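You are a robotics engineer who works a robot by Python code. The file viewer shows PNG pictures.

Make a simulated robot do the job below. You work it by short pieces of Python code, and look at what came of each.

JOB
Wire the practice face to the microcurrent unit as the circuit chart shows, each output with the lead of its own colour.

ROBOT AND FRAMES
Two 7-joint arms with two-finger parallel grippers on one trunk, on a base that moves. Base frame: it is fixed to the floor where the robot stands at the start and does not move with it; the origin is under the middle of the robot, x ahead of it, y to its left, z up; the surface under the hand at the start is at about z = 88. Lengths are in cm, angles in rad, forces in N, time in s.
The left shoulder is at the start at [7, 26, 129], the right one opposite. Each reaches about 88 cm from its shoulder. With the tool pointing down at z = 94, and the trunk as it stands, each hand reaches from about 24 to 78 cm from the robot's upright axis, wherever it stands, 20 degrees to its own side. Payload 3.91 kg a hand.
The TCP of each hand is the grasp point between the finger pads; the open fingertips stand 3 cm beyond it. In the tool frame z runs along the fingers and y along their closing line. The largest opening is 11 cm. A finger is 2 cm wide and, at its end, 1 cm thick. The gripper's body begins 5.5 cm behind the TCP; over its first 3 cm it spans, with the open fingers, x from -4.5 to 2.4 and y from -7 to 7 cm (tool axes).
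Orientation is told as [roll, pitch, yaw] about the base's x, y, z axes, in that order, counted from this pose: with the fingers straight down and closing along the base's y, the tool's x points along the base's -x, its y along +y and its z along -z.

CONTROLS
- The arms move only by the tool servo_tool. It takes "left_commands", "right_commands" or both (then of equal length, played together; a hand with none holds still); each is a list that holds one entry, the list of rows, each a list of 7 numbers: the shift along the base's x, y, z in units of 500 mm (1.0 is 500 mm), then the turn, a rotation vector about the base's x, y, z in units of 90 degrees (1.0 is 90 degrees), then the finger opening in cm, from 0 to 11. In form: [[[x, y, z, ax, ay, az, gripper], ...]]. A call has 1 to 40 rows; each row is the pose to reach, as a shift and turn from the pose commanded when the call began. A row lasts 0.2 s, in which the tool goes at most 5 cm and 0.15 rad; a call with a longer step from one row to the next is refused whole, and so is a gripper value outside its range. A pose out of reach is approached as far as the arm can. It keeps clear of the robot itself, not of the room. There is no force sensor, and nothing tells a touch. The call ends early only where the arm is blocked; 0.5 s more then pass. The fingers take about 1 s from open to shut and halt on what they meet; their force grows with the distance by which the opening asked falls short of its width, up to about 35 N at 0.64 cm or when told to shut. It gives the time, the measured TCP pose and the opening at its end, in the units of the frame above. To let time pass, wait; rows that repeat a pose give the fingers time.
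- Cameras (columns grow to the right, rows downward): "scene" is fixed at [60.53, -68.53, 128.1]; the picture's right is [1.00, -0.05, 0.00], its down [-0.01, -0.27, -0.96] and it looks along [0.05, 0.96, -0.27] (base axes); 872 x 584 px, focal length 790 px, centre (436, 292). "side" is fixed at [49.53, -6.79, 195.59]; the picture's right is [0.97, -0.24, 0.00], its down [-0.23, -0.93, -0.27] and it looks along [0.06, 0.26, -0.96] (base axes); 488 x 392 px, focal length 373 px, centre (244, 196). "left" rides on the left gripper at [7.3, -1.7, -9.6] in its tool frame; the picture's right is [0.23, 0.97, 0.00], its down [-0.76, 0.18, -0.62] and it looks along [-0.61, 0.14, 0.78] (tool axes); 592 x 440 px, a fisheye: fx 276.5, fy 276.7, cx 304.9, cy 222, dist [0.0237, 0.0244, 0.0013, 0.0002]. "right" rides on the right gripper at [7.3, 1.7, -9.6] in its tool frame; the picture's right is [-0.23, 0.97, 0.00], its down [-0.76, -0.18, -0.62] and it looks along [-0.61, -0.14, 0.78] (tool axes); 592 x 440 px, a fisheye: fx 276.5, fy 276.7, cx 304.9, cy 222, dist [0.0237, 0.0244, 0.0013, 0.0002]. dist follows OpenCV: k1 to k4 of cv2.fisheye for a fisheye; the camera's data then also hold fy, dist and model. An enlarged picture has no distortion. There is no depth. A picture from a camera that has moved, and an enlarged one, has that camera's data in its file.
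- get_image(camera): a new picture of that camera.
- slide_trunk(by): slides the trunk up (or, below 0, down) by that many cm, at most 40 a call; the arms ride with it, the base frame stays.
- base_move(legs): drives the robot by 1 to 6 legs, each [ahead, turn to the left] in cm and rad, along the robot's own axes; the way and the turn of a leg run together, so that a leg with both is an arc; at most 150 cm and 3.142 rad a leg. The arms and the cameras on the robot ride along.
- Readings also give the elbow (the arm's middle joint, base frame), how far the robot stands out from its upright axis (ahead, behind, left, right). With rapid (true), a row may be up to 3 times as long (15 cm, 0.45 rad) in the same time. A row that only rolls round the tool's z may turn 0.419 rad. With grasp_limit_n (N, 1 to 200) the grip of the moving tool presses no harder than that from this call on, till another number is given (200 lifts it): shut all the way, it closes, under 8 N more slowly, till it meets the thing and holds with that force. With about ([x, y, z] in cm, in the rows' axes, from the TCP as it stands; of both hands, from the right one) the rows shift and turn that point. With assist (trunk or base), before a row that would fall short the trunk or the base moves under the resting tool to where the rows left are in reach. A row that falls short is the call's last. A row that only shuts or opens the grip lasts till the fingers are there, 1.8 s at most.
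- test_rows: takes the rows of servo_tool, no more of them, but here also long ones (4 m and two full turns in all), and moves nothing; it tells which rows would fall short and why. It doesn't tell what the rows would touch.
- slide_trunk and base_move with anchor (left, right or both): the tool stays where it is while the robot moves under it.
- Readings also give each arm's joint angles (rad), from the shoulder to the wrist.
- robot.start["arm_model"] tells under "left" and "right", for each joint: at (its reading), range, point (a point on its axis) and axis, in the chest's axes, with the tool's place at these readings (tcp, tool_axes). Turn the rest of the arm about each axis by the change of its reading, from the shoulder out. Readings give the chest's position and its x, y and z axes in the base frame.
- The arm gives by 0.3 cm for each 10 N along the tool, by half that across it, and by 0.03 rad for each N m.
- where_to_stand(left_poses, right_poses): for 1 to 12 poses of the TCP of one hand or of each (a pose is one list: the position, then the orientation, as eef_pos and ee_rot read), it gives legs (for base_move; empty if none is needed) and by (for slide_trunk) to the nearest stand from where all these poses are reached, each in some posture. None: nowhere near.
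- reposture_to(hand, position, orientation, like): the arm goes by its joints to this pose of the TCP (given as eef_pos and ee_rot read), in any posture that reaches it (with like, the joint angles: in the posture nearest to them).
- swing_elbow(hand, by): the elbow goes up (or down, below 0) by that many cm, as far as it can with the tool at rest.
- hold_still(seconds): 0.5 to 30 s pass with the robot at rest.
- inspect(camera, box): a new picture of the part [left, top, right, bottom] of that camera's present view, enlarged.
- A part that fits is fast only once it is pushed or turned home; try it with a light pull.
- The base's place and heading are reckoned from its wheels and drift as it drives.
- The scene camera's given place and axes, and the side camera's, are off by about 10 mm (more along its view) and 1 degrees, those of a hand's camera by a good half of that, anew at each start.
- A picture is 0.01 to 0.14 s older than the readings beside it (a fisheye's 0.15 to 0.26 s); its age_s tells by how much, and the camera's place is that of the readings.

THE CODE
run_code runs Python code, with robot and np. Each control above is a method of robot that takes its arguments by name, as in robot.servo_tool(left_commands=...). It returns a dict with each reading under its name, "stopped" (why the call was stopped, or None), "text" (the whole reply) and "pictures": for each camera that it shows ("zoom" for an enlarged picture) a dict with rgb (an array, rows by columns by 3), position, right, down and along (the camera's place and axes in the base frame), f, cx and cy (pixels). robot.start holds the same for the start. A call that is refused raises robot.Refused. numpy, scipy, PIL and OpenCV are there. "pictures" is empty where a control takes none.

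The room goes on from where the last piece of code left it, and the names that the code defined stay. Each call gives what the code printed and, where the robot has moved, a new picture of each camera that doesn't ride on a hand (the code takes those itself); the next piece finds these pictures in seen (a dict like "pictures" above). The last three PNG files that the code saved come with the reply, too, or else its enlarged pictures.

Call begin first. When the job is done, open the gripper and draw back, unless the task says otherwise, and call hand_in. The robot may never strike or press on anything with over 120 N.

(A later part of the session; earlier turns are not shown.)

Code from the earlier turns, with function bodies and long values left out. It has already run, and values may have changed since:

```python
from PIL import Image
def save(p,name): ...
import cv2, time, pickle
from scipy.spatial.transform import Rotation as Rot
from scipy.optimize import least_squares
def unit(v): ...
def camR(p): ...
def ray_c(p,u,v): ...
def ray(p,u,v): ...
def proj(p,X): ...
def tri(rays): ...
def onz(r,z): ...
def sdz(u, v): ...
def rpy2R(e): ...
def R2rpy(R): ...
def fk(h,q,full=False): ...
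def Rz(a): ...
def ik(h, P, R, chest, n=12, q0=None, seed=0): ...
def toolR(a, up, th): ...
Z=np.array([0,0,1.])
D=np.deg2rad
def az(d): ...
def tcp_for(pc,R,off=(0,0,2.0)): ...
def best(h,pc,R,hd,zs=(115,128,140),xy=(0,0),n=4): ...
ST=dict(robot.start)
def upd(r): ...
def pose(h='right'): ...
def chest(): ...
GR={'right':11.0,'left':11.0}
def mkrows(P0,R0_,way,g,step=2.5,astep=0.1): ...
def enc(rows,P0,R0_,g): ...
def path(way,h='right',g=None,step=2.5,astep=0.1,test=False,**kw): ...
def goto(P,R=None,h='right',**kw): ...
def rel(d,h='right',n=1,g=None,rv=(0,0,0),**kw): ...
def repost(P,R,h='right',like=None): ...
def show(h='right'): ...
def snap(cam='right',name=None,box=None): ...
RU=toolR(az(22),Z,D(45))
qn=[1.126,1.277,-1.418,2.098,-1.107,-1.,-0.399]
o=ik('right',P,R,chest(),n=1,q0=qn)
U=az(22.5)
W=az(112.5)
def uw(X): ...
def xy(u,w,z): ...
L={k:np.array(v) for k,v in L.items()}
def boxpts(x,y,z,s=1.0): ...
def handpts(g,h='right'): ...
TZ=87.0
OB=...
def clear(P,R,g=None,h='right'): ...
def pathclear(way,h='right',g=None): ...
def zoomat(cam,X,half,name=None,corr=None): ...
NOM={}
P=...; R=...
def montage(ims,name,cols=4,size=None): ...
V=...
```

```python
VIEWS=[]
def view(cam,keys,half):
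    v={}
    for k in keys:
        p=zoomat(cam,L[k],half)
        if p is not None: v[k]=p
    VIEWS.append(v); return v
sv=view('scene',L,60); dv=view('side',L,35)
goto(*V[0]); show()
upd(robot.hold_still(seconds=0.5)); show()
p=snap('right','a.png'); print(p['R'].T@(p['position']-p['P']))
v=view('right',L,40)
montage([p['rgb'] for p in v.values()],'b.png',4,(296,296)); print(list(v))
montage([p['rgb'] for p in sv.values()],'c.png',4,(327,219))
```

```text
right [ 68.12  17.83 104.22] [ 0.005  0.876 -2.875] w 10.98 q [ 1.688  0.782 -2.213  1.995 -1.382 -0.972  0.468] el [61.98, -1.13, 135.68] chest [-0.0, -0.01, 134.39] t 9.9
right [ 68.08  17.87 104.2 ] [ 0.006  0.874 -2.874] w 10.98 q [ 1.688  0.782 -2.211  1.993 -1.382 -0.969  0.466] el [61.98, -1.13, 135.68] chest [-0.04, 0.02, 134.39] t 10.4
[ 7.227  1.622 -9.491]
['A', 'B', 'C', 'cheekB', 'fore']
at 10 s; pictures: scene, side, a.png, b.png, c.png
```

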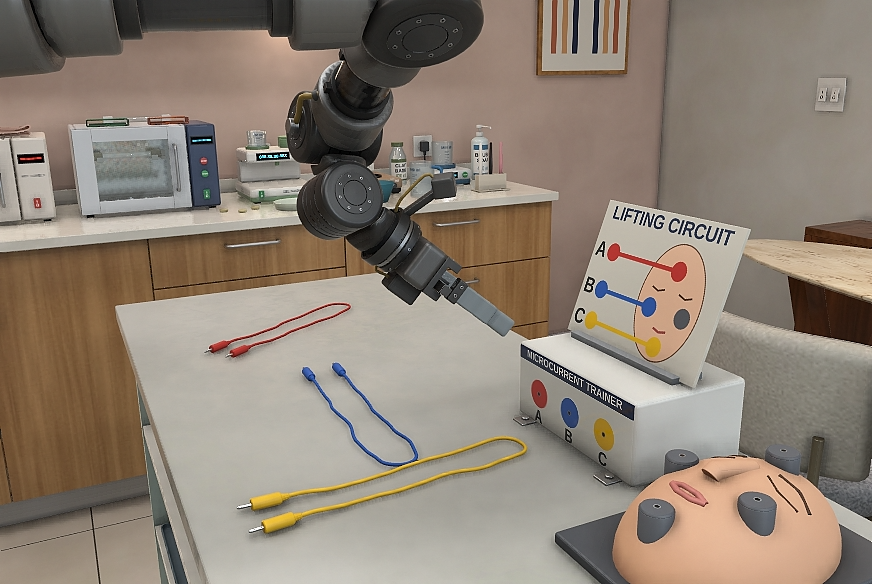

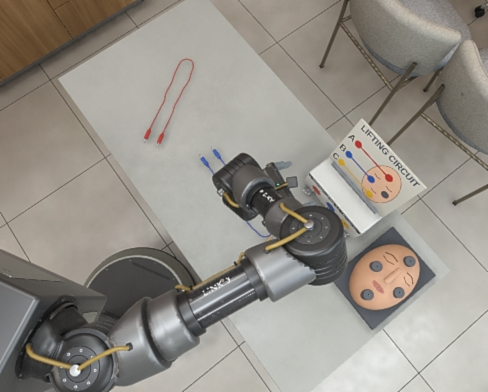

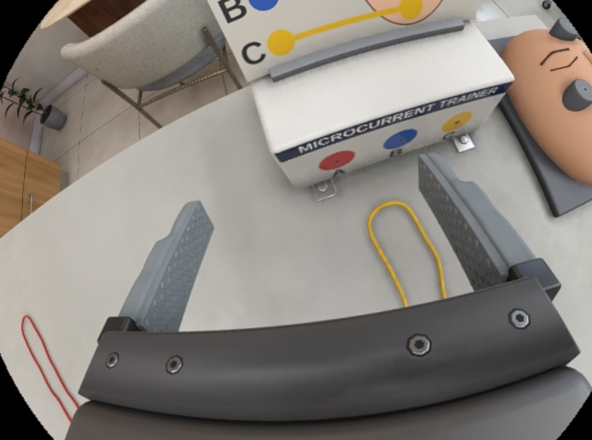

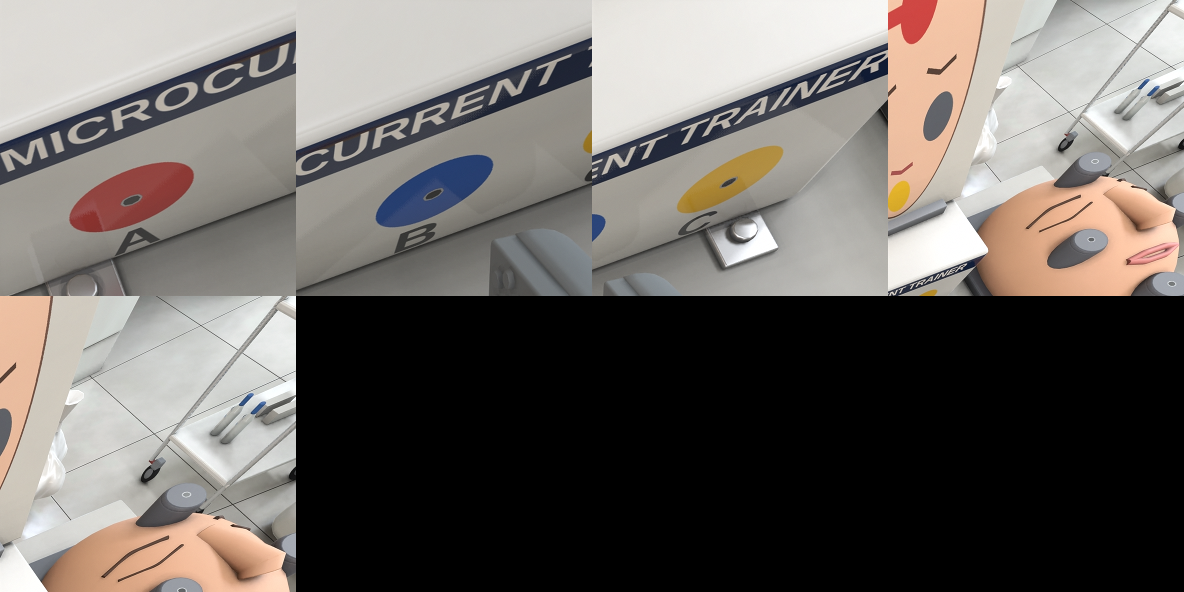

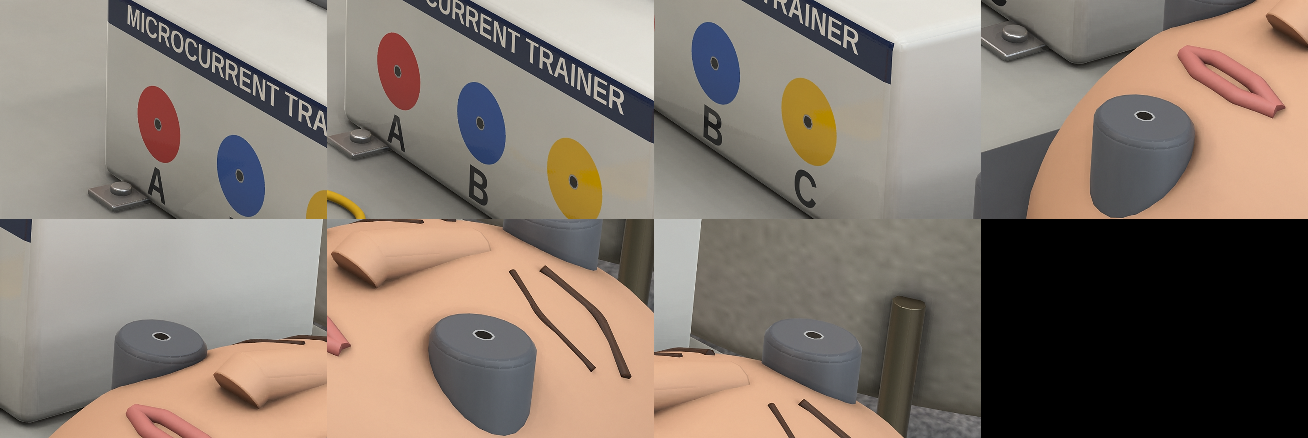

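```python
V=[((66,10,101),toolR(az(30),Z,D(50))),((73,4,103),toolR(az(10),Z,D(55))),((72,-2,101),toolR(az(40),Z,D(50))),((78,-8,106),toolR(az(5),Z,D(45))),((84,-14,108),toolR(az(30),Z,D(25))),((86,-12,106),toolR(az(-20),Z,D(35))),((84,-16,107),toolR(az(65),Z,D(30)))]
print(pathclear(V)); print(path(V,test=True))
ims=[]
for P,R in V:
    goto(P,R); upd(robot.hold_still(seconds=0.5)); show()
    p=snap('right'); ims.append(p['rgb']); print(p['R'].T@(p['position']-p['P']))
    v=view('right',L,40); print(list(v))
montage(ims,'a.png',3,(444,330))
```

```text
{'fing': (2.0, 'face'), 'body': (6.3, 'face'), 'cam': (15.1, 'face')}
every row is in reach
right [ 66.02  10.14 101.04] [ 0.002  0.873 -2.618] w 10.98 q [ 1.447  1.311 -2.164  2.19  -0.202 -1.141 -0.981] el [61.52, -21.09, 131.43] chest [0.0, 0.12, 134.74] t 12.4
[ 7.179  1.811 -9.536]
['A', 'B', 'C', 'cheekB', 'fore']
right [ 72.8    3.96 102.93] [ 0.005  0.957 -2.96 ] w 10.98 q [ 1.452  1.328 -1.997  2.084 -0.848 -1.227 -0.302] el [61.26, -21.12, 132.26] chest [0.01, 0.08, 134.75] t 14.2
[ 7.224  1.675 -9.34 ]
['A', 'B', 'C', 'chin', 'cheekB', 'cheekX', 'fore']
right [ 72.03  -2.02 101.16] [-0.001  0.877 -2.446] w 10.98 q [ 1.374  1.707 -2.166  2.039  0.106 -0.539 -1.522] el [54.25, -34.23, 133.47] chest [0.0, 0.08, 134.75] t 16.7
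[ 7.158  1.9   -9.333]
['A', 'B', 'C', 'chin', 'cheekB', 'cheekX', 'fore']
right [ 77.98  -7.87 105.74] [-0.006  0.785 -3.056] w 10.98 q [ 1.473  1.684 -1.806  2.    -0.824 -0.817 -0.63 ] el [55.2, -32.76, 133.71] chest [0.02, 0.04, 134.25] t 19.1
[ 7.239  1.825 -9.487]
['A', 'B', 'C', 'chin', 'cheekB', 'cheekX', 'fore']
right [ 84.11 -13.98 108.1 ] [ 0.001  0.433 -2.619] w 10.98 q [ 1.499  1.688 -1.585  1.456 -1.061 -0.066 -1.388] el [55.29, -32.73, 134.13] chest [0.02, 0.02, 134.25] t 21.9
[ 7.284  1.867 -9.311]
['A', 'B', 'C', 'chin', 'cheekB', 'cheekX', 'fore']
right [ 85.97 -12.02 106.  ] [0.001 0.617 2.795] w 10.98 q [ 1.429  1.487 -1.627  1.503 -1.194 -0.593 -0.316] el [59.12, -26.43, 133.36] chest [-0.0, 0.02, 134.73] t 24.8
[ 7.198  1.698 -9.421]
['A', 'B', 'C', 'chin', 'cheekB', 'cheekX', 'fore']
right [ 84.02 -16.1  106.94] [ 0.007  0.523 -2.009] w 10.98 q [ 1.265  1.705 -1.524  1.248 -0.881  0.401 -2.077] el [54.85, -33.17, 135.12] chest [0.1, 0.05, 134.48] t 28.8
[ 7.313  1.789 -9.554]
['A', 'B', 'C', 'chin', 'cheekB', 'cheekX', 'fore']
at 29 s; pictures: scene, side, a.png
```

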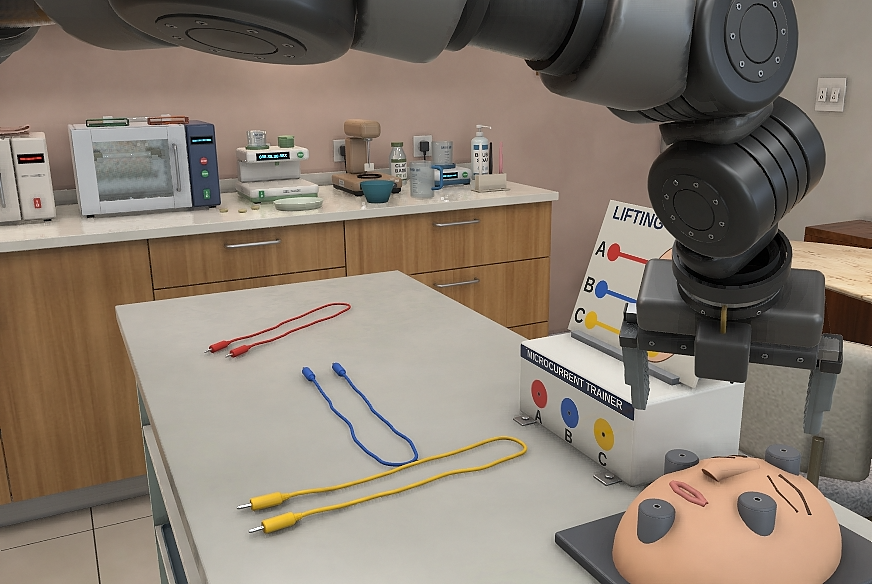

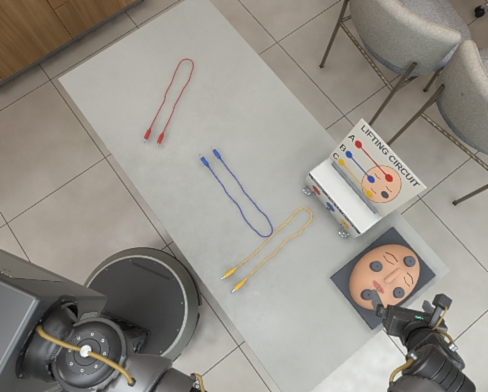

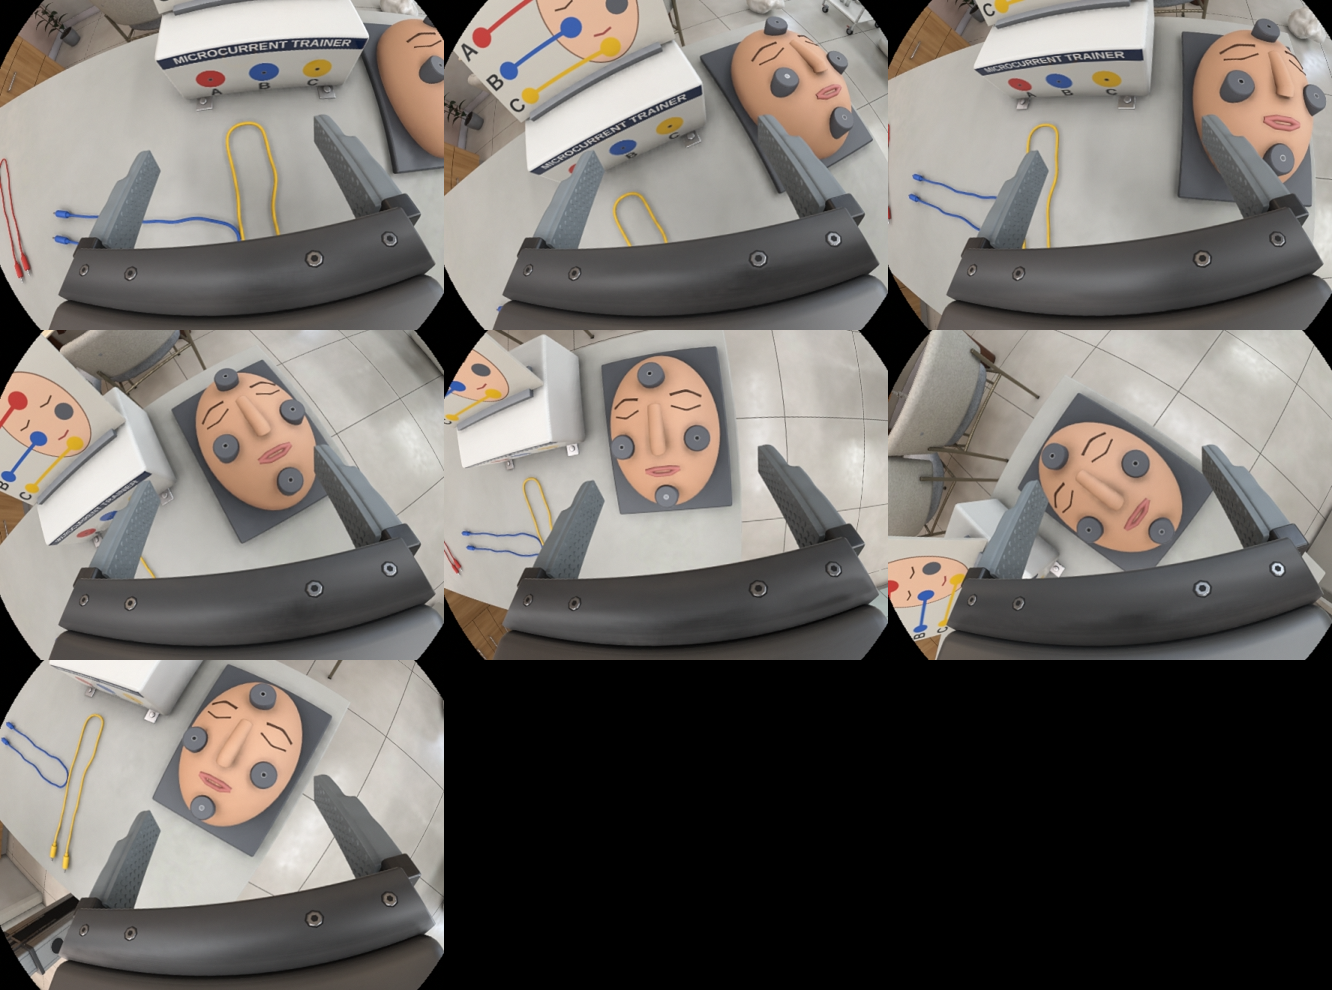

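```python
NRM={k:(-U if k in 'ABC' else Z) for k in L}
def projN(p,X):
    c=(np.asarray(X,float)-p['position'])@camR(p)
    return np.stack([p['cx']+p['f']*c[...,0]/c[...,2],p['cy']+p.get('fy',p['f'])*c[...,1]/c[...,2]],-1)
def planeaxes(n):
    n=unit(n)
    if abs(n[2])>.9: e1=unit(-W+n*(n@W)); e2=np.cross(e1,n)
    else: e1=unit(np.cross(Z,n)); e2=np.cross(e1,n)
    return e1,e2
def rectify(p,X,n,half=2.5,s=50):
    e1,e2=planeaxes(n); N=int(half*s); g=np.arange(-N,N+1)/s
    G=X+g[None,:,None]*e1+g[:,None,None]*e2
    uv=projN(p,G).astype(np.float32)
    return cv2.remap(p['rgb'],uv[...,0],uv[...,1],cv2.INTER_LINEAR,borderMode=cv2.BORDER_REPLICATE),G
def findhole(p,X,n,half=3.0,s=50):
    im,G=rectify(p,X,n,half,s); g=im.astype(np.float32).min(2)*0.5+im.astype(np.float32).mean(2)*0.5
    yy,xx=np.mgrid[-22:23,-22:23]; rr=np.hypot(xx,yy)/s
    bestv=None
    for r0 in (0.23,0.25,0.27):
        ring=np.exp(-((rr-r0)/0.025)**2); inn=np.exp(-((rr-r0+0.08)/0.03)**2); out=np.exp(-((rr-r0-0.08)/0.03)**2)
        K=ring/ring.sum()-0.65*inn/inn.sum()-0.35*out/out.sum()
        sc=cv2.filter2D(np.log(g+10),-1,K.astype(np.float32))
        sc[:8]=sc[-8:]=0; sc[:,:8]=sc[:,-8:]=0
        i,j=np.unravel_index(sc.argmax(),sc.shape)
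        if bestv is None or sc[i,j]>bestv[0]: bestv=(sc[i,j],i,j,sc,r0)
    v,i,j,sc,r0=bestv
    di=0.5*(sc[i-1,j]-sc[i+1,j])/(sc[i-1,j]-2*v+sc[i+1,j]); dj=0.5*(sc[i,j-1]-sc[i,j+1])/(sc[i,j-1]-2*v+sc[i,j+1])
    e1,e2=planeaxes(n); Xh=G[i,j]+e2*di/s+e1*dj/s
    return projN(p,Xh),v,Xh,r0
OBS=[];ims=[]
for vi,v in enumerate(VIEWS):
    for k in L:
        if k not in v: ims.append(np.zeros((121,121,3),np.uint8)); continue
        p=v[k]; uv,sc,Xh,r0=findhole(p,L[k],NRM[k],half=3.5 if k in 'ABC' and vi==0 else 2.5)
        im,_=rectify(p,Xh,NRM[k],1.0,60); im=im.copy(); cv2.circle(im,(60,60),1,(0,255,0),-1)
        cv2.putText(im,'%d%s %.2f'%(vi,k[:6],sc),(2,12),0,0.4,(0,255,0)); cv2.putText(im,'%.2f'%r0,(2,115),0,0.4,(0,255,0)); ims.append(im)
        OBS.append(dict(v=vi,k=k,p=p,uv=uv,sc=sc))
montage(ims,'a.png',7)
```

```text
at 29 s; pictures: a.png
```

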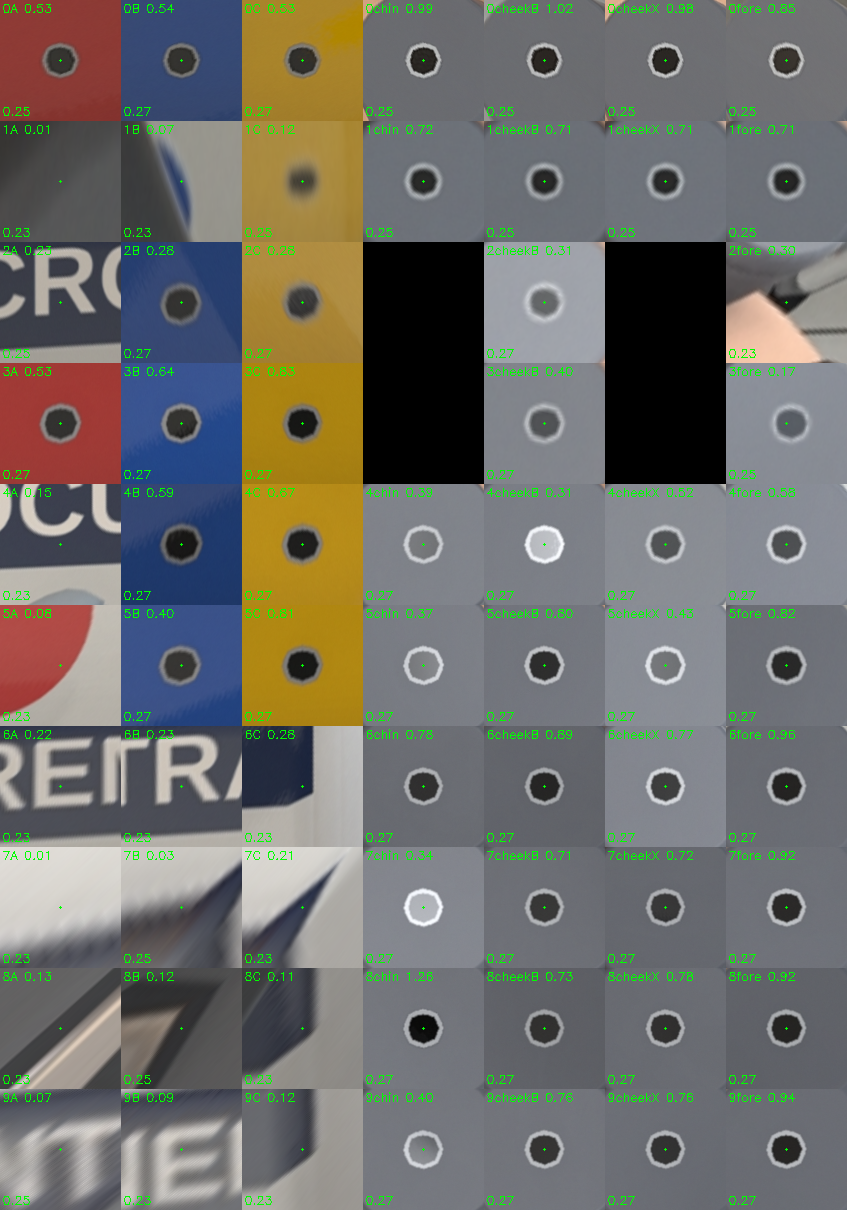

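```python
GOOD=[o for o in OBS if o['sc']>0.255 and not (o['k'] in 'ABC' and o['v']>=6) and (o['v'],o['k']) not in [(1,'B'),(2,'fore')]]
keys=list(L)
def apply(p,d,extra=None):
    q=dict(p); M=camR(p); pos=p['position']+M@d[:3]; M=M@Rot.from_rotvec(d[3:]).as_matrix()
    if extra is not None:
        pos=pos+extra[:3]; M=Rot.from_rotvec(extra[3:]).as_matrix()@M
    q['position']=pos; q['right'],q['down'],q['along']=M.T; return q
def BA(GOOD,keys,sp=0.06,sr=0.002):
    hv=sorted({o['v'] for o in GOOD if o['p']['cam']=='right'}); nk=len(keys)
    def unpack(x): return x[:3*nk].reshape(-1,3),dict(zip(['scene','side','right'],x[3*nk:3*nk+18].reshape(3,6))),dict(zip(hv,x[3*nk+18:].reshape(-1,6)))
    def res(x):
        X,dc,dv=unpack(x); r=[]
        for o in GOOD:
            q=apply(o['p'],dc[o['p']['cam']],dv.get(o['v'])); Xk=X[keys.index(o['k'])]
            oo,d=ray(q,*o['uv']); e=np.cross(d,Xk-oo); r+=list(e/o.get('s',0.012))
        for c,s in (('scene',1.),('side',1.),('right',.55)): r+=list(dc[c]/(np.array([1,1,1.5,.017,.017,.017])*s))
        for v in hv: r+=list(dv[v]/np.array([sp]*3+[sr]*3))
        return np.array(r)
    x0=np.r_[np.array([L[k] for k in keys]).ravel(),np.zeros(18+6*len(hv))]
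    s=least_squares(res,x0,loss='soft_l1',f_scale=2); X,dc,dv=unpack(s.x)
    cov=np.linalg.inv(s.jac.T@s.jac); sd=np.sqrt(np.diag(cov))
    return X,dc,dv,s,sd
X,DC,dv,s,sd=BA(GOOD,keys)
for i,k in enumerate(keys): print(k,X[i],uw(X[i]),sd[3*i:3*i+3])
for k in DC: print(k,DC[k])
print(sd[21:39].reshape(3,6))
for k in dv: print(k,dv[k][:3],dv[k][3:]*1000)
rr=np.linalg.norm(s.fun[:3*len(GOOD)].reshape(-1,3),axis=1)*0.012; print(rr)
```

```text
A [76.498 18.298 91.868] [ 77.678 -12.37   91.868] [0.131 0.095 0.245]
B [78.994 12.581 91.886] [ 77.796 -18.607  91.886] [0.113 0.078 0.233]
C [81.483  6.896 91.892] [ 77.919 -24.812  91.892] [0.098 0.075 0.227]
chin [ 80.903 -12.808  95.029] [ 69.843 -42.793  95.029] [0.067 0.067 0.229]
cheekB [85.068 -6.39  96.133] [ 76.147 -38.458  96.133] [0.07  0.068 0.225]
cheekX [ 88.452 -14.072  96.124] [ 76.334 -46.85   96.124] [0.066 0.071 0.229]
fore [93.719 -7.171 96.727] [ 83.84  -42.49   96.727] [0.072 0.079 0.227]
scene [ 0.914 -0.562 -0.477  0.009 -0.019  0.008]
side [ 0.055 -0.561  0.325 -0.005 -0.007 -0.006]
right [-0.071 -0.613  1.106  0.003 -0.006  0.006]
[[0.221 0.35  0.244 0.003 0.003 0.004]
 [0.612 0.672 0.494 0.006 0.006 0.004]
 [0.085 0.096 0.23  0.004 0.002 0.003]]
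2 [-0.022  0.015 -0.   ] [0.41  0.197 0.015]
3 [ 0.034 -0.015 -0.037] [ 0.325  0.139 -0.865]
4 [-0.003 -0.001  0.033] [-0.397  1.166  0.126]
5 [-0.014 -0.003 -0.001] [ 0.035 -0.819 -0.121]
6 [0.024 0.016 0.02 ] [ 0.572 -0.935 -0.612]
7 [-0.014  0.024  0.076] [ 1.073  0.43  -0.873]
8 [-0.011 -0.029 -0.003] [-0.667 -0.055  0.535]
9 [ 0.004 -0.008 -0.103] [-0.897 -0.267  1.443]
[0.002 0.003 0.003 0.001 0.003 0.002 0.    0.003 0.003 0.007 0.004 0.007 0.009 0.003 0.002 0.005 0.004 0.001 0.005 0.005 0.006 0.002 0.004 0.006
 0.005 0.006 0.005 0.001 0.001 0.006 0.003 0.001 0.001 0.002 0.003 0.002 0.003 0.004 0.003 0.001 0.003 0.003 0.004 0.004 0.006 0.003]
at 29 s; pictures: none, as the robot has not moved
```

```python
for i,k in enumerate(keys): L[k]=X[i].copy()
DC['left']=np.zeros(6)
U=az(23.65);W=az(113.65); NRM={k:(-U if k in 'ABC' else Z) for k in L}
def fix(p): return apply(p,DC[p['cam']])
def mark(p,pts,col=(0,255,0),im=None,r=2):
    im=p['rgb'].copy() if im is None else im; q=fix(p)
    for Xp in pts:
        u,v=proj(q,Xp)
        if abs(u)<5000 and abs(v)<5000: cv2.circle(im,(int(round(u)),int(round(v))),r,col,-1)
    return im
def campose(p):
    # tool pose implied by picture's nominal camera
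    b=NOM[p['cam']]; R=camR(p)@b['R'].T; return p['position']-R@b['t'],R
NOM['right']['t']=np.array([7.23,1.78,-9.45])
P,R=pose(); w=ST['right_gripper_width']
ims=[];FZ=[]
for sgn in(1,-1):
    cs=[P+R@np.array([x,sgn*w/2,3]) for x in(1,-1)]
    p=zoomat('right',np.mean(cs,0),45); ims.append(mark(p,cs)); FZ.append(p)
montage(ims,'a.png',2)
ims=[]
for sgn in(1,-1):
    cs=[P+R@np.array([x,sgn*w/2,3]) for x in(1,-1)]
    p=zoomat('scene',np.mean(cs,0),60); ims.append(mark(p,cs)); FZ.append(p)
montage(ims,'b.png',2)
```

```text
at 29 s; pictures: a.png, b.png
```

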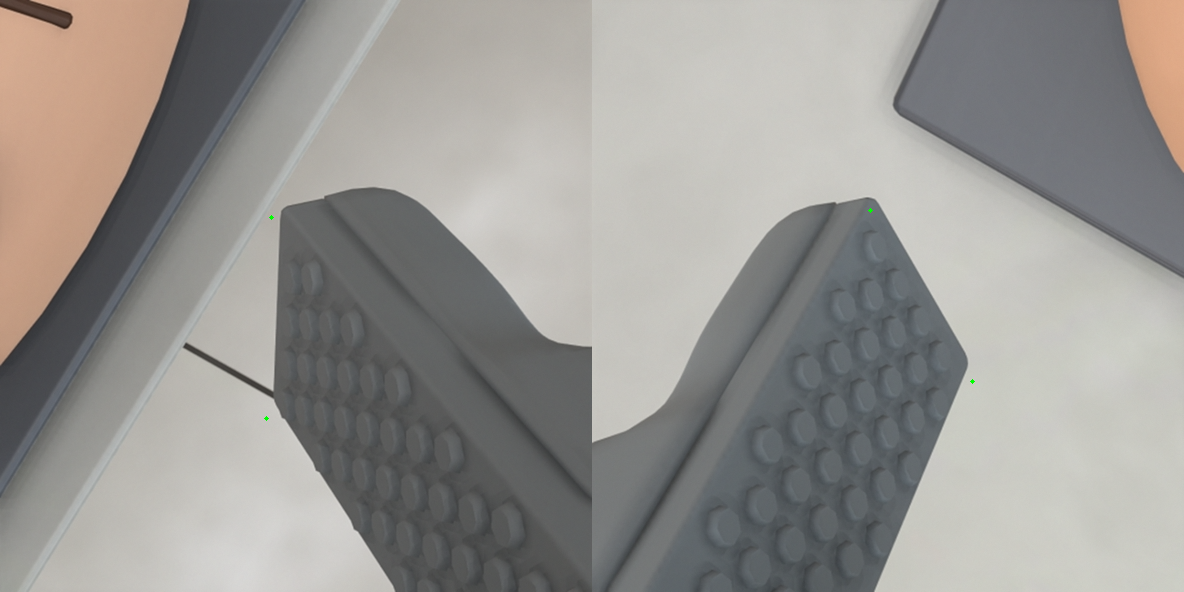

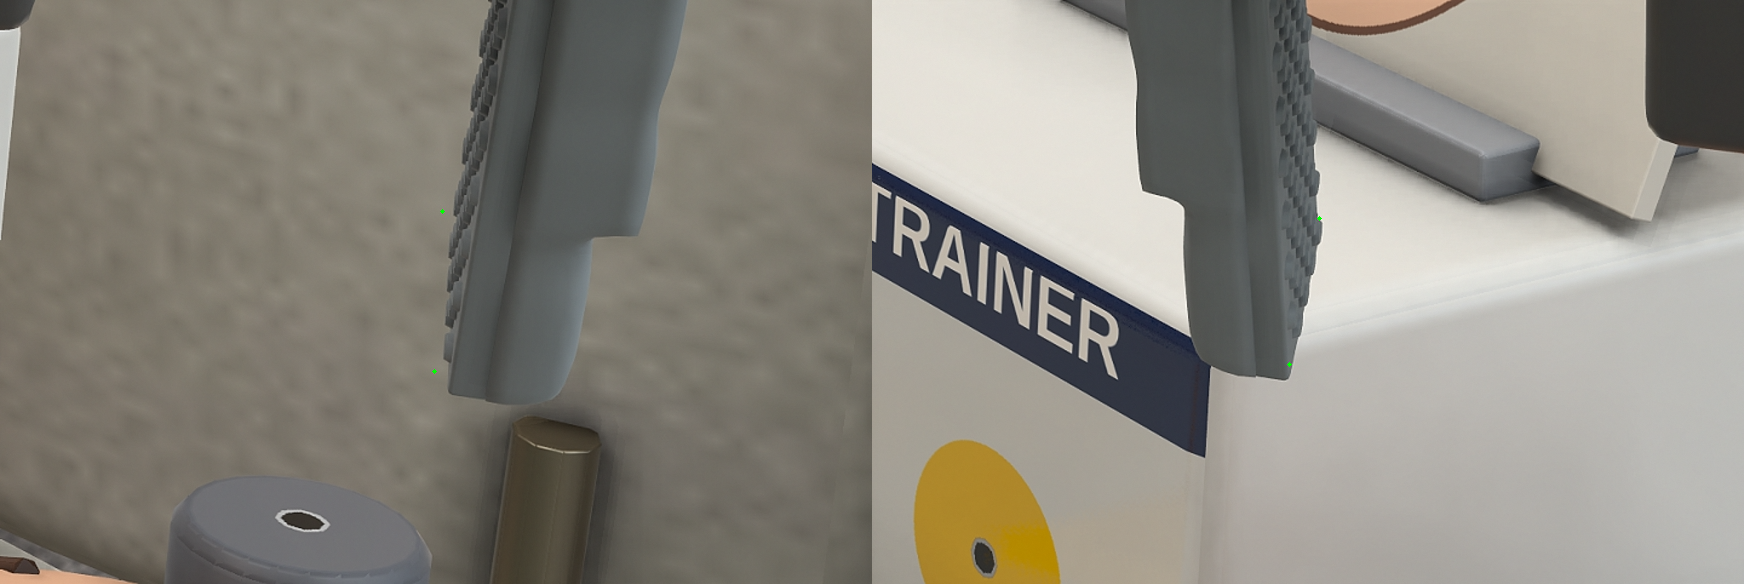

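```python
ps=snap('scene','a.png',[225,478,325,545]); pd=snap('side','b.png',[195,250,275,310])
for zc in (110,120,130,140):
  for pc,nm in (([47.3,1,88],'y1'),([49.3,-3.3,88],'y2')):
    for th in (35,45):
        R=toolR(az(197),Z,D(th)); c=chest(); c[2]=zc
        o=ik('right',tcp_for(pc,R),R,c,n=6)
        print(zc,nm,th,o[:1])
```

```text
110 y1 35 []
110 y1 45 [(np.float64(0.0), array([ 1.992,  1.197, -2.124,  2.061, -1.46 ,  0.84 ,  3.002]), array([ 62.203, -16.923, 115.17 ]))]
110 y2 35 []
110 y2 45 [(np.float64(0.10498401137327962), array([-0.638,  2.126,  0.153,  2.065, -1.058,  0.916,  2.897]), array([ 59.744, -16.306, 124.515]))]
120 y1 35 []
120 y1 45 [(np.float64(0.08406542187335342), array([ 1.586,  1.17 , -1.971,  1.936, -1.365,  0.642,  2.918]), array([ 62.87 , -15.091, 119.044]))]
120 y2 35 [(np.float64(0.038806419687344995), array([ 1.623,  1.335, -1.929,  2.067, -1.427,  0.463,  2.909]), array([ 61.481, -21.091, 119.518]))]
120 y2 45 [(np.float64(0.031275278451998956), array([ 1.639,  1.257, -2.046,  1.907, -1.435,  0.634,  2.771]), array([ 62.244, -18.365, 119.543]))]
130 y1 35 [(np.float64(0.09413258120794543), array([ 1.208,  1.148, -1.745,  1.889, -1.266,  0.302,  2.908]), array([ 62.207, -15.185, 122.983]))]
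130 y1 45 [(np.float64(0.17456336601658817), array([ 1.239,  1.077, -1.842,  1.714, -1.292,  0.513,  2.776]), array([ 62.42 , -12.564, 122.492]))]
130 y2 35 [(np.float64(0.17769919579768856), array([ 1.192,  1.244, -1.753,  1.868, -1.288,  0.308,  2.784]), array([ 61.659, -18.696, 123.905]))]
130 y2 45 [(np.float64(0.14808035747683235), array([ 1.249,  1.157, -1.887,  1.689, -1.318,  0.517,  2.655]), array([ 62.232, -15.513, 123.401]))]
140 y1 35 [(np.float64(0.2511551435710788), array([ 0.9  ,  1.013, -1.598,  1.592, -1.215,  0.209,  2.713]), array([ 60.394, -12.933, 125.849]))]
140 y1 45 [(np.float64(0.21750227452553483), array([ 0.978,  0.922, -1.753,  1.383, -1.249,  0.461,  2.583]), array([ 60.367,  -9.258, 125.378]))]
140 y2 35 [(np.float64(0.25904024921275903), array([ 0.869,  1.096, -1.601,  1.575, -1.207,  0.227,  2.611]), array([ 60.406, -15.955, 126.979]))]
140 y2 45 [(np.float64(0.21591992138605254), array([ 0.966,  0.992, -1.784,  1.361, -1.25 ,  0.478,  2.482]), array([ 60.641, -11.835, 126.246]))]
at 29 s; pictures: a.png, b.png
```

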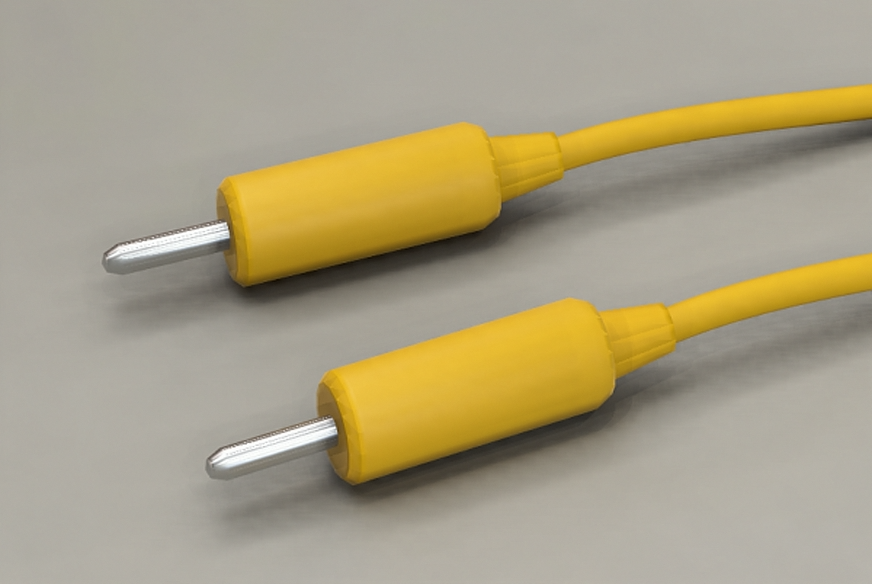

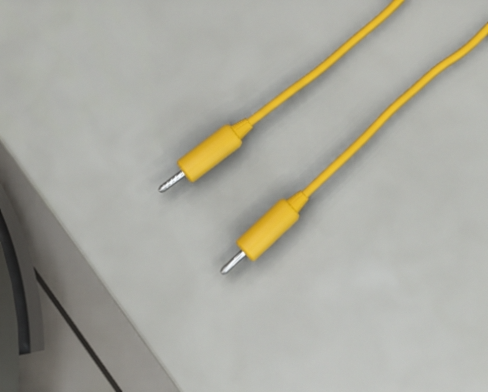

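```python
def T2(*a):
    return tri([ray(fix(p),u,v) for p,u,v in a])
for nm,(a,b,c,d) in {'y1':((104,262),(159,190),(560,156),(250,123)),'y2':((206,468),(221,272),(673,327),(305,196))}.items():
    t,e1=T2((ps,*a),(pd,*b)); r_,e2=T2((ps,*c),(pd,*d)); ax=t-r_
    print(nm,t,r_,e1,e2,np.linalg.norm(ax),np.degrees(np.arctan2(ax[1],ax[0])))
    dist=(t-fix(ps)['position'])@ps['along']; print('px per cm',ps['f']/dist)
r=upd(robot.slide_trunk(by=6)); show()
Wy=[((70,-12,110),toolR(az(0),Z,D(25))),((58,-5,104),toolR(az(-60),Z,D(20))),((50,0,99),toolR(az(-120),Z,D(30))),((47,1,96),toolR(az(-160),Z,D(45)))]
print(pathclear(Wy)); print(path(Wy,test=True))
```

```text
y1 [44.094  0.475 88.294] [48.876  2.455 88.317] [0.014 0.014] [0.001 0.001] 5.175321059277145 -157.5142826085419
px per cm 89.65540844318988
y2 [46.04  -3.757 88.285] [50.613 -1.353 88.343] [0.024 0.024] [0.031 0.031] 5.167466052205867 -152.27203431387278
px per cm 94.53317526778831
right [ 84.01 -16.01 112.85] [ 0.007  0.523 -2.009] w 10.98 q [ 1.323  1.705 -1.566  1.244 -0.897  0.394 -2.087] el [54.76, -33.07, 140.87] chest [0.1, 0.11, 140.53] t 30.1
{'fing': (6.2, 'table'), 'body': (9.6, 'table'), 'cam': (19.6, 'table')}
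right hand would fall short: row 25, 26, 27, 28, 29, 30, 31 (row 25: joint 3, 5 at its end (1 is at the shoulder); short by 1.1 cm and 4.503 rad; another posture of the arm reaches the last pose; with assist the robot looks for a place from which the rows are in reach)
at 30 s; pictures: scene, side
```

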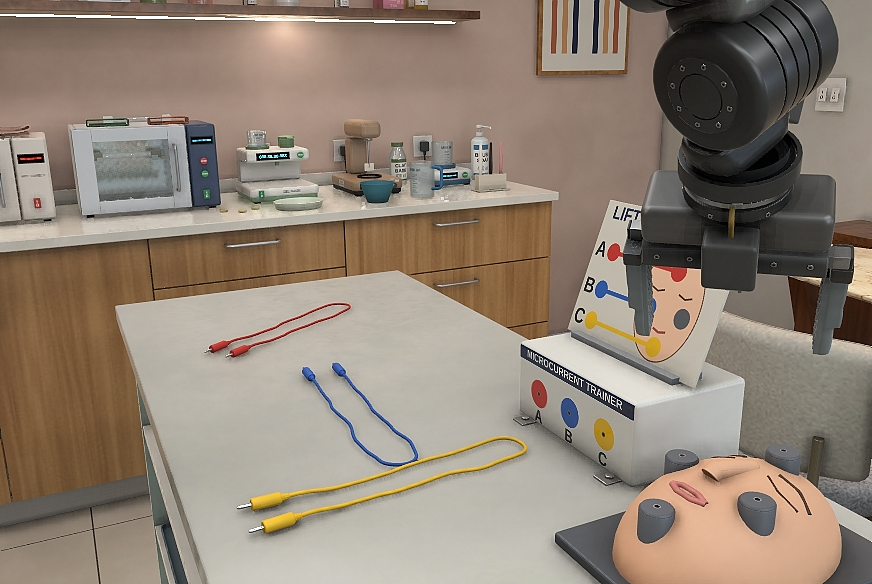

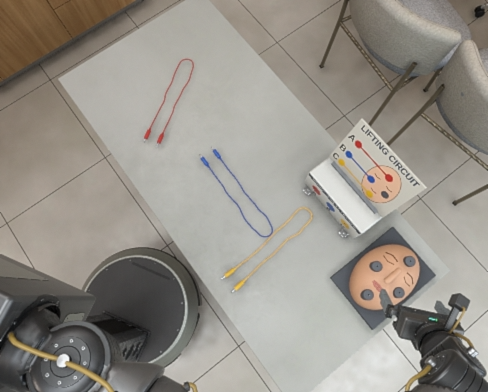

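```python
def simpath(way,h='right',q=None,start=None,ch=None,verbose=True):
    q=np.array(ST[h+'_joint angles']) if q is None else q; P0,Ra=pose(h) if start is None else start; mm=9
    for i,(P,R) in enumerate(mkrows(P0,Ra,way,0,5,0.25)):
        o=ik(h,P,R,chest() if ch is None else ch,n=1,q0=q)
        if not o: print('fail at',i,P); return None
        q=o[0][1]; mm=min(mm,o[0][0])
        if verbose: print(i,P,round(o[0][0],2),q,o[0][2])
    return mm,q
Wy=[((68,-5,106),toolR(az(10),Z,D(10))),((62,5,100),toolR(az(-70),Z,D(0))),((56,4,98),toolR(az(-157),Z,D(15))),((47,1,96),toolR(az(-157.5),Z,D(45)))]
print(pathclear(Wy)); print(path(Wy,test=True)); simpath(Wy)
```

```text
{'fing': (6.2, 'table'), 'body': (9.6, 'table'), 'cam': (14.3, 'face')}
right hand would fall short: row 25, 26, 27, 28, 29, 30, 31, 32, 33, 34 (row 25: joint 3, 7 at its end (1 is at the shoulder); short by 0.2 cm and 1.344 rad; another posture of the arm reaches the last pose; with assist the robot looks for a place from which the rows are in reach)
0 [ 80.808 -13.808 111.48 ] 0.79 [ 0.675  1.779 -1.166  1.525 -0.635  0.256 -1.628] [ 54.581 -33.195 145.202]
1 [ 77.606 -11.606 110.11 ] 0.77 [ 0.471  1.792 -1.01   1.697 -0.638  0.078 -1.316] [ 55.102 -32.269 146.374]
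2 [ 74.404  -9.404 108.74 ] 0.69 [ 0.297  1.764 -0.817  1.821 -0.744 -0.075 -1.016] [ 56.145 -30.948 145.964]
3 [ 71.202  -7.202 107.37 ] 0.55 [-0.013  1.708 -0.454  1.908 -0.911 -0.189 -0.702] [ 57.562 -29.151 144.299]
4 [ 68.  -5. 106.] 0.2 [ 0.802  1.517 -1.075  1.948 -1.261 -0.295 -0.408] [ 58.48  -27.813 138.258]
5 [ 67.     -3.333 105.   ] 0.2 [ 1.172  1.459 -1.476  1.944 -1.27  -0.295 -0.11 ] [ 59.555 -25.678 137.963]
6 [ 66.     -1.667 104.   ] 0.2 [ 1.278  1.399 -1.614  1.933 -1.27  -0.284  0.177] [ 60.457 -23.559 137.649]
7 [ 65.   0. 103.] 0.21 [ 1.317  1.342 -1.682  1.916 -1.26  -0.265  0.452] [ 61.171 -21.54  137.281]
8 [ 64.      1.667 102.   ] 0.22 [ 1.325  1.29  -1.716  1.896 -1.244 -0.245  0.717] [ 61.699 -19.687 136.813]
9 [ 63.      3.333 101.   ] 0.24 [ 1.314  1.243 -1.727  1.875 -1.223 -0.225  0.971] [ 62.057 -18.042 136.213]
10 [ 62.   5. 100.] 0.27 [ 1.289  1.201 -1.72   1.853 -1.199 -0.21   1.218] [ 62.268 -16.614 135.472]
11 [61.143  4.857 99.714] 0.25 [ 1.314  1.175 -1.764  1.854 -1.217 -0.19   1.467] [ 62.453 -15.632 135.535]
12 [60.286  4.714 99.429] 0.24 [ 1.329  1.154 -1.795  1.85  -1.231 -0.162  1.705] [ 62.58  -14.805 135.519]
13 [59.429  4.571 99.143] 0.23 [ 1.332  1.137 -1.811  1.844 -1.24  -0.13   1.934] [ 62.646 -14.197 135.399]
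14 [58.571  4.429 98.857] 0.22 [ 1.324  1.126 -1.812  1.837 -1.246 -0.095  2.154] [ 62.654 -13.851 135.157]
15 [57.714  4.286 98.571] 0.22 [ 1.302  1.123 -1.796  1.831 -1.25  -0.062  2.366] [ 62.605 -13.792 134.782]
16 [56.857  4.143 98.286] 0.21 [ 1.267  1.126 -1.762  1.826 -1.252 -0.034  2.573] [ 62.493 -14.03  134.265]
17 [56.  4. 98.] 0.21 [ 1.216  1.135 -1.706  1.825 -1.254 -0.011  2.776] [ 62.306 -14.561 133.6  ]
18 [53.     3.    97.333] 0.2 [ 1.207  1.097 -1.754  1.779 -1.263  0.144  2.764] [ 62.317 -13.317 132.888]
19 [50.     2.    96.667] 0.2 [ 1.181  1.053 -1.796  1.725 -1.269  0.295  2.739] [ 62.184 -11.95  131.761]
20 [47.  1. 96.] 0.19 [ 1.142  1.    -1.839  1.662 -1.274  0.442  2.702] [ 61.861 -10.433 130.236]
at 30 s; pictures: scene, side
```

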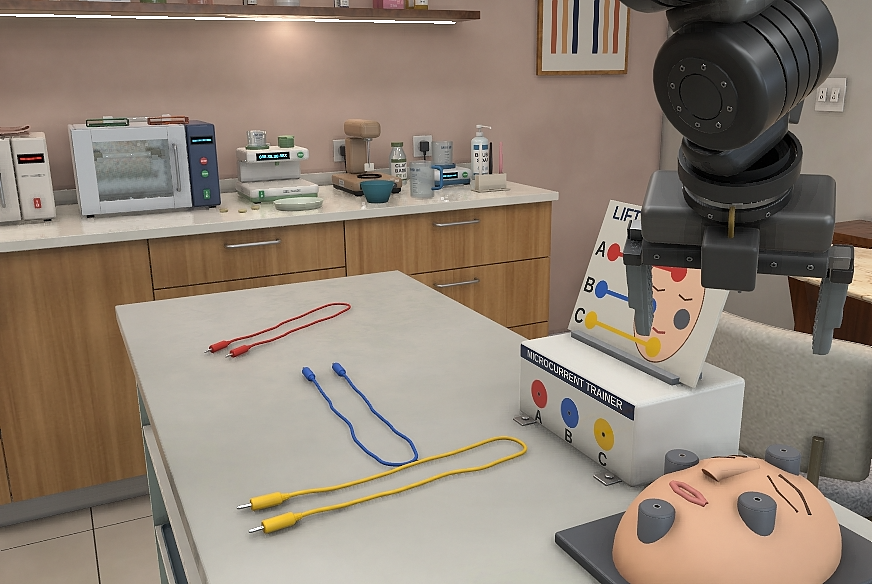

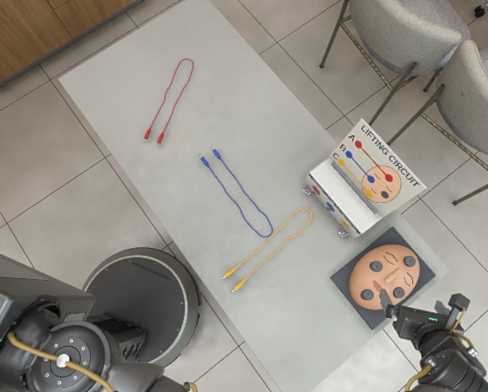

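```python
path(Wy[:2],g=4.0); show()
print(path(Wy[2:],test=True))
e=ST['right_elbow'][2]
r=upd(robot.swing_elbow(hand='right',by=float(132-e))); show()
print(path(Wy[2:],test=True))
```

```text
right [ 62.22   4.92 100.  ] [-0.001 -0.002  1.918] w 4.05 q [ 1.246  1.204 -1.649  1.845 -1.229 -0.213  1.208] el [62.06, -16.74, 134.8] chest [0.1, -0.08, 140.2] t 36.5
every row is in reach
right [ 62.25   4.93 100.  ] [-0.001 -0.002  1.918] w 4.05 q [ 1.004  1.192 -1.323  1.819 -1.339 -0.264  1.168] el [61.1, -17.6, 132.4] chest [0.01, 0.07, 140.69] t 37.5
every row is in reach
at 37 s; pictures: scene, side
```

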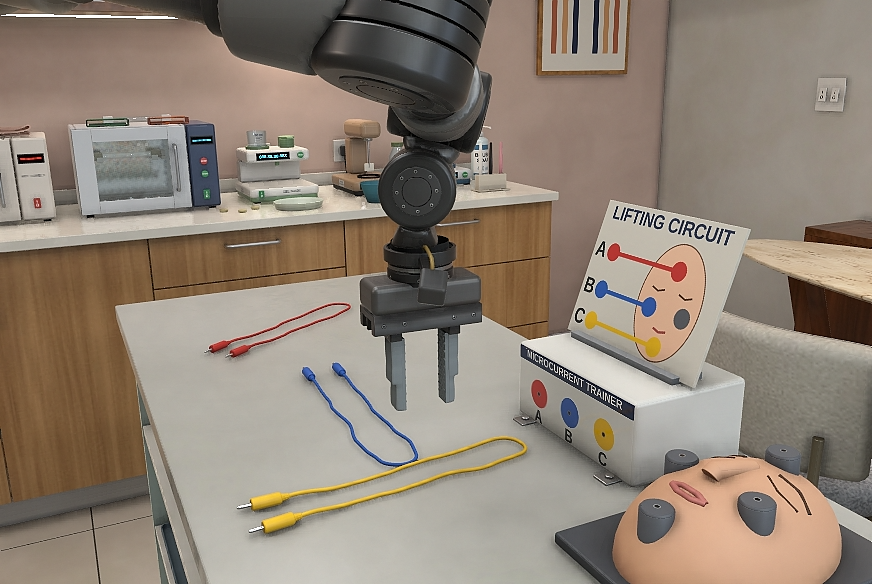

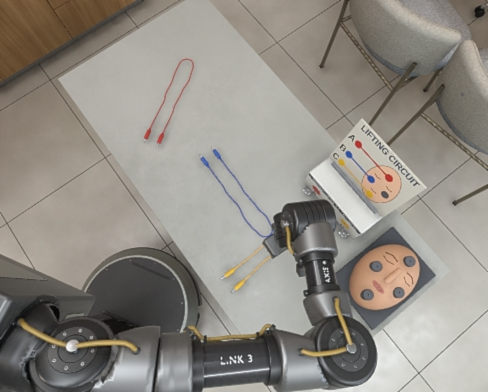

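```python
TZ=87.66; TH=45
def grasp_pose(tip,a,th=None,back=3.3,h=0.05):
    th=TH if th is None else th
    a=unit([a[0],a[1],0]); R=toolR(a,Z,D(th))
    corner=np.array(tip)-a*back; corner[2]=TZ+h
    return corner-R@np.array([-1,0,3.0]),R
def plugpts(tip,a): return [np.array(tip)-unit(a)*s for s in (0,1.4,4.4,5.2)]
def fingpts(h='right'):
    P,R=pose(h); w=ST[h+'_gripper_width']
    return [P+R@np.array([x,s*w/2,3]) for x in(1,-1) for s in (1,-1)]
tip=np.array([44.094,0.475,88.3]); a=az(-157.5)
Pg,Rg=grasp_pose(tip,a); print(Pg)
path([Wy[2],(Pg+Z*3,Rg)],g=3.5); show()
p1=zoomat('right',tip-a*2.5,50); p2=zoomat('scene',tip-a*2.5+Z*1.5,70)
Image.fromarray(mark(p1,fingpts(),(255,0,0),mark(p1,plugpts(tip,a)))).save('a.png')
Image.fromarray(mark(p2,fingpts(),(255,0,0),mark(p2,plugpts(tip,a)))).save('b.png')
```

```text
[48.449  2.279 90.538]
right [48.27  2.38 93.76] [-0.003  0.786  0.387] w 3.54 q [ 1.117  0.923 -1.854  1.503 -1.274  0.473  2.623] el [61.22, -8.01, 128.95] chest [0.14, -0.04, 140.66] t 42.5
at 42 s; pictures: scene, side, a.png, b.png
```

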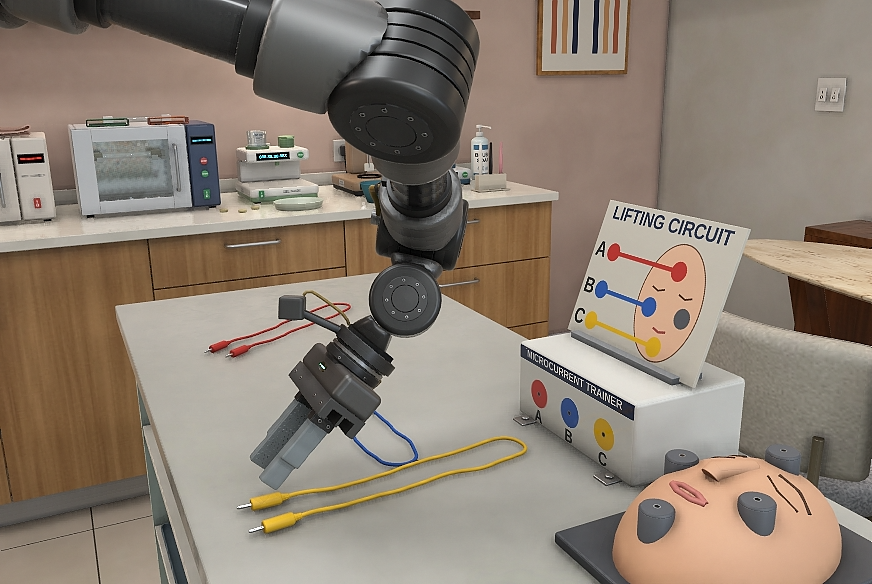

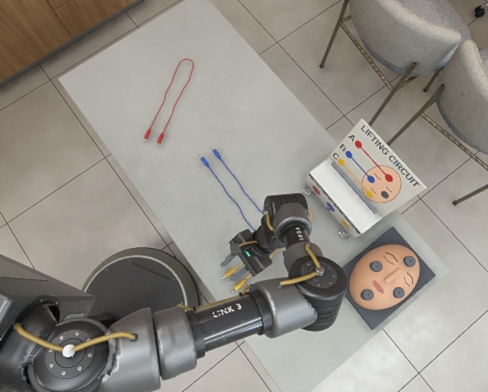

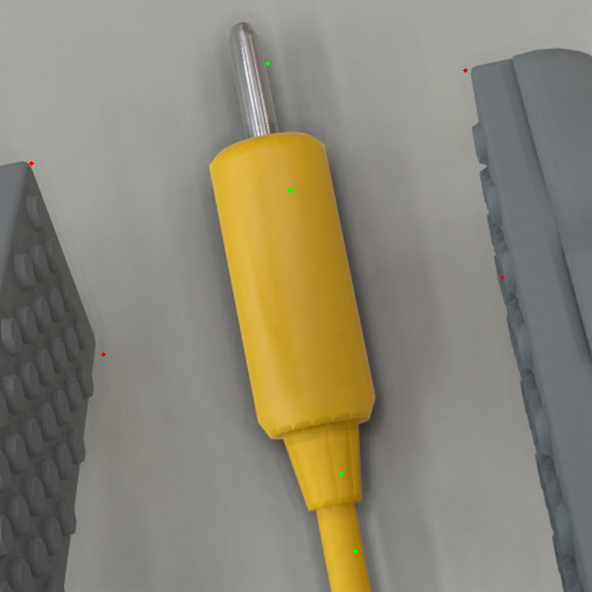

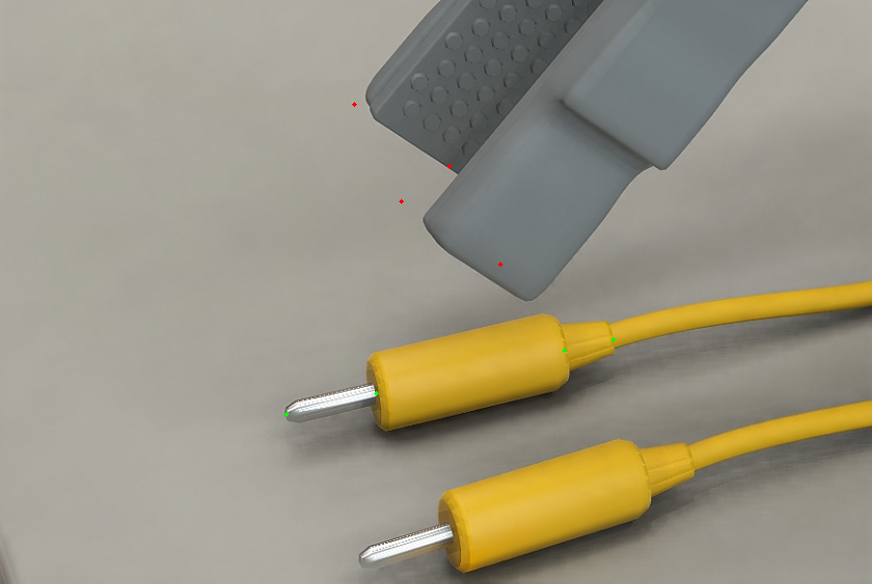

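```python
p3=zoomat('right',np.array([48.3,-2.5,88.3]),50); save(p3,'a.png')
# body-frame corner obs, for later
FOBS=[dict(p=p1,uv=(27,161),c=(1,-1),w=3.54),dict(p=p1,uv=(472,67),c=(1,1),w=3.54),dict(p=p1,uv=(95,347),c=(-1,-1),w=3.54),
dict(p=FZ[0],uv=(283,207),c=(1,1),w=10.98),dict(p=FZ[0],uv=(274,401),c=(-1,1),w=10.98),dict(p=FZ[1],uv=(874-592,197),c=(1,-1),w=10.98),dict(p=FZ[1],uv=(968-592,366),c=(-1,-1),w=10.98)]
P,R=pose(); print(R)
```

```text
[[-0.654 -0.379 -0.654]
 [-0.267  0.925 -0.27 ]
 [ 0.708 -0.002 -0.707]]
at 42 s; pictures: a.png
```

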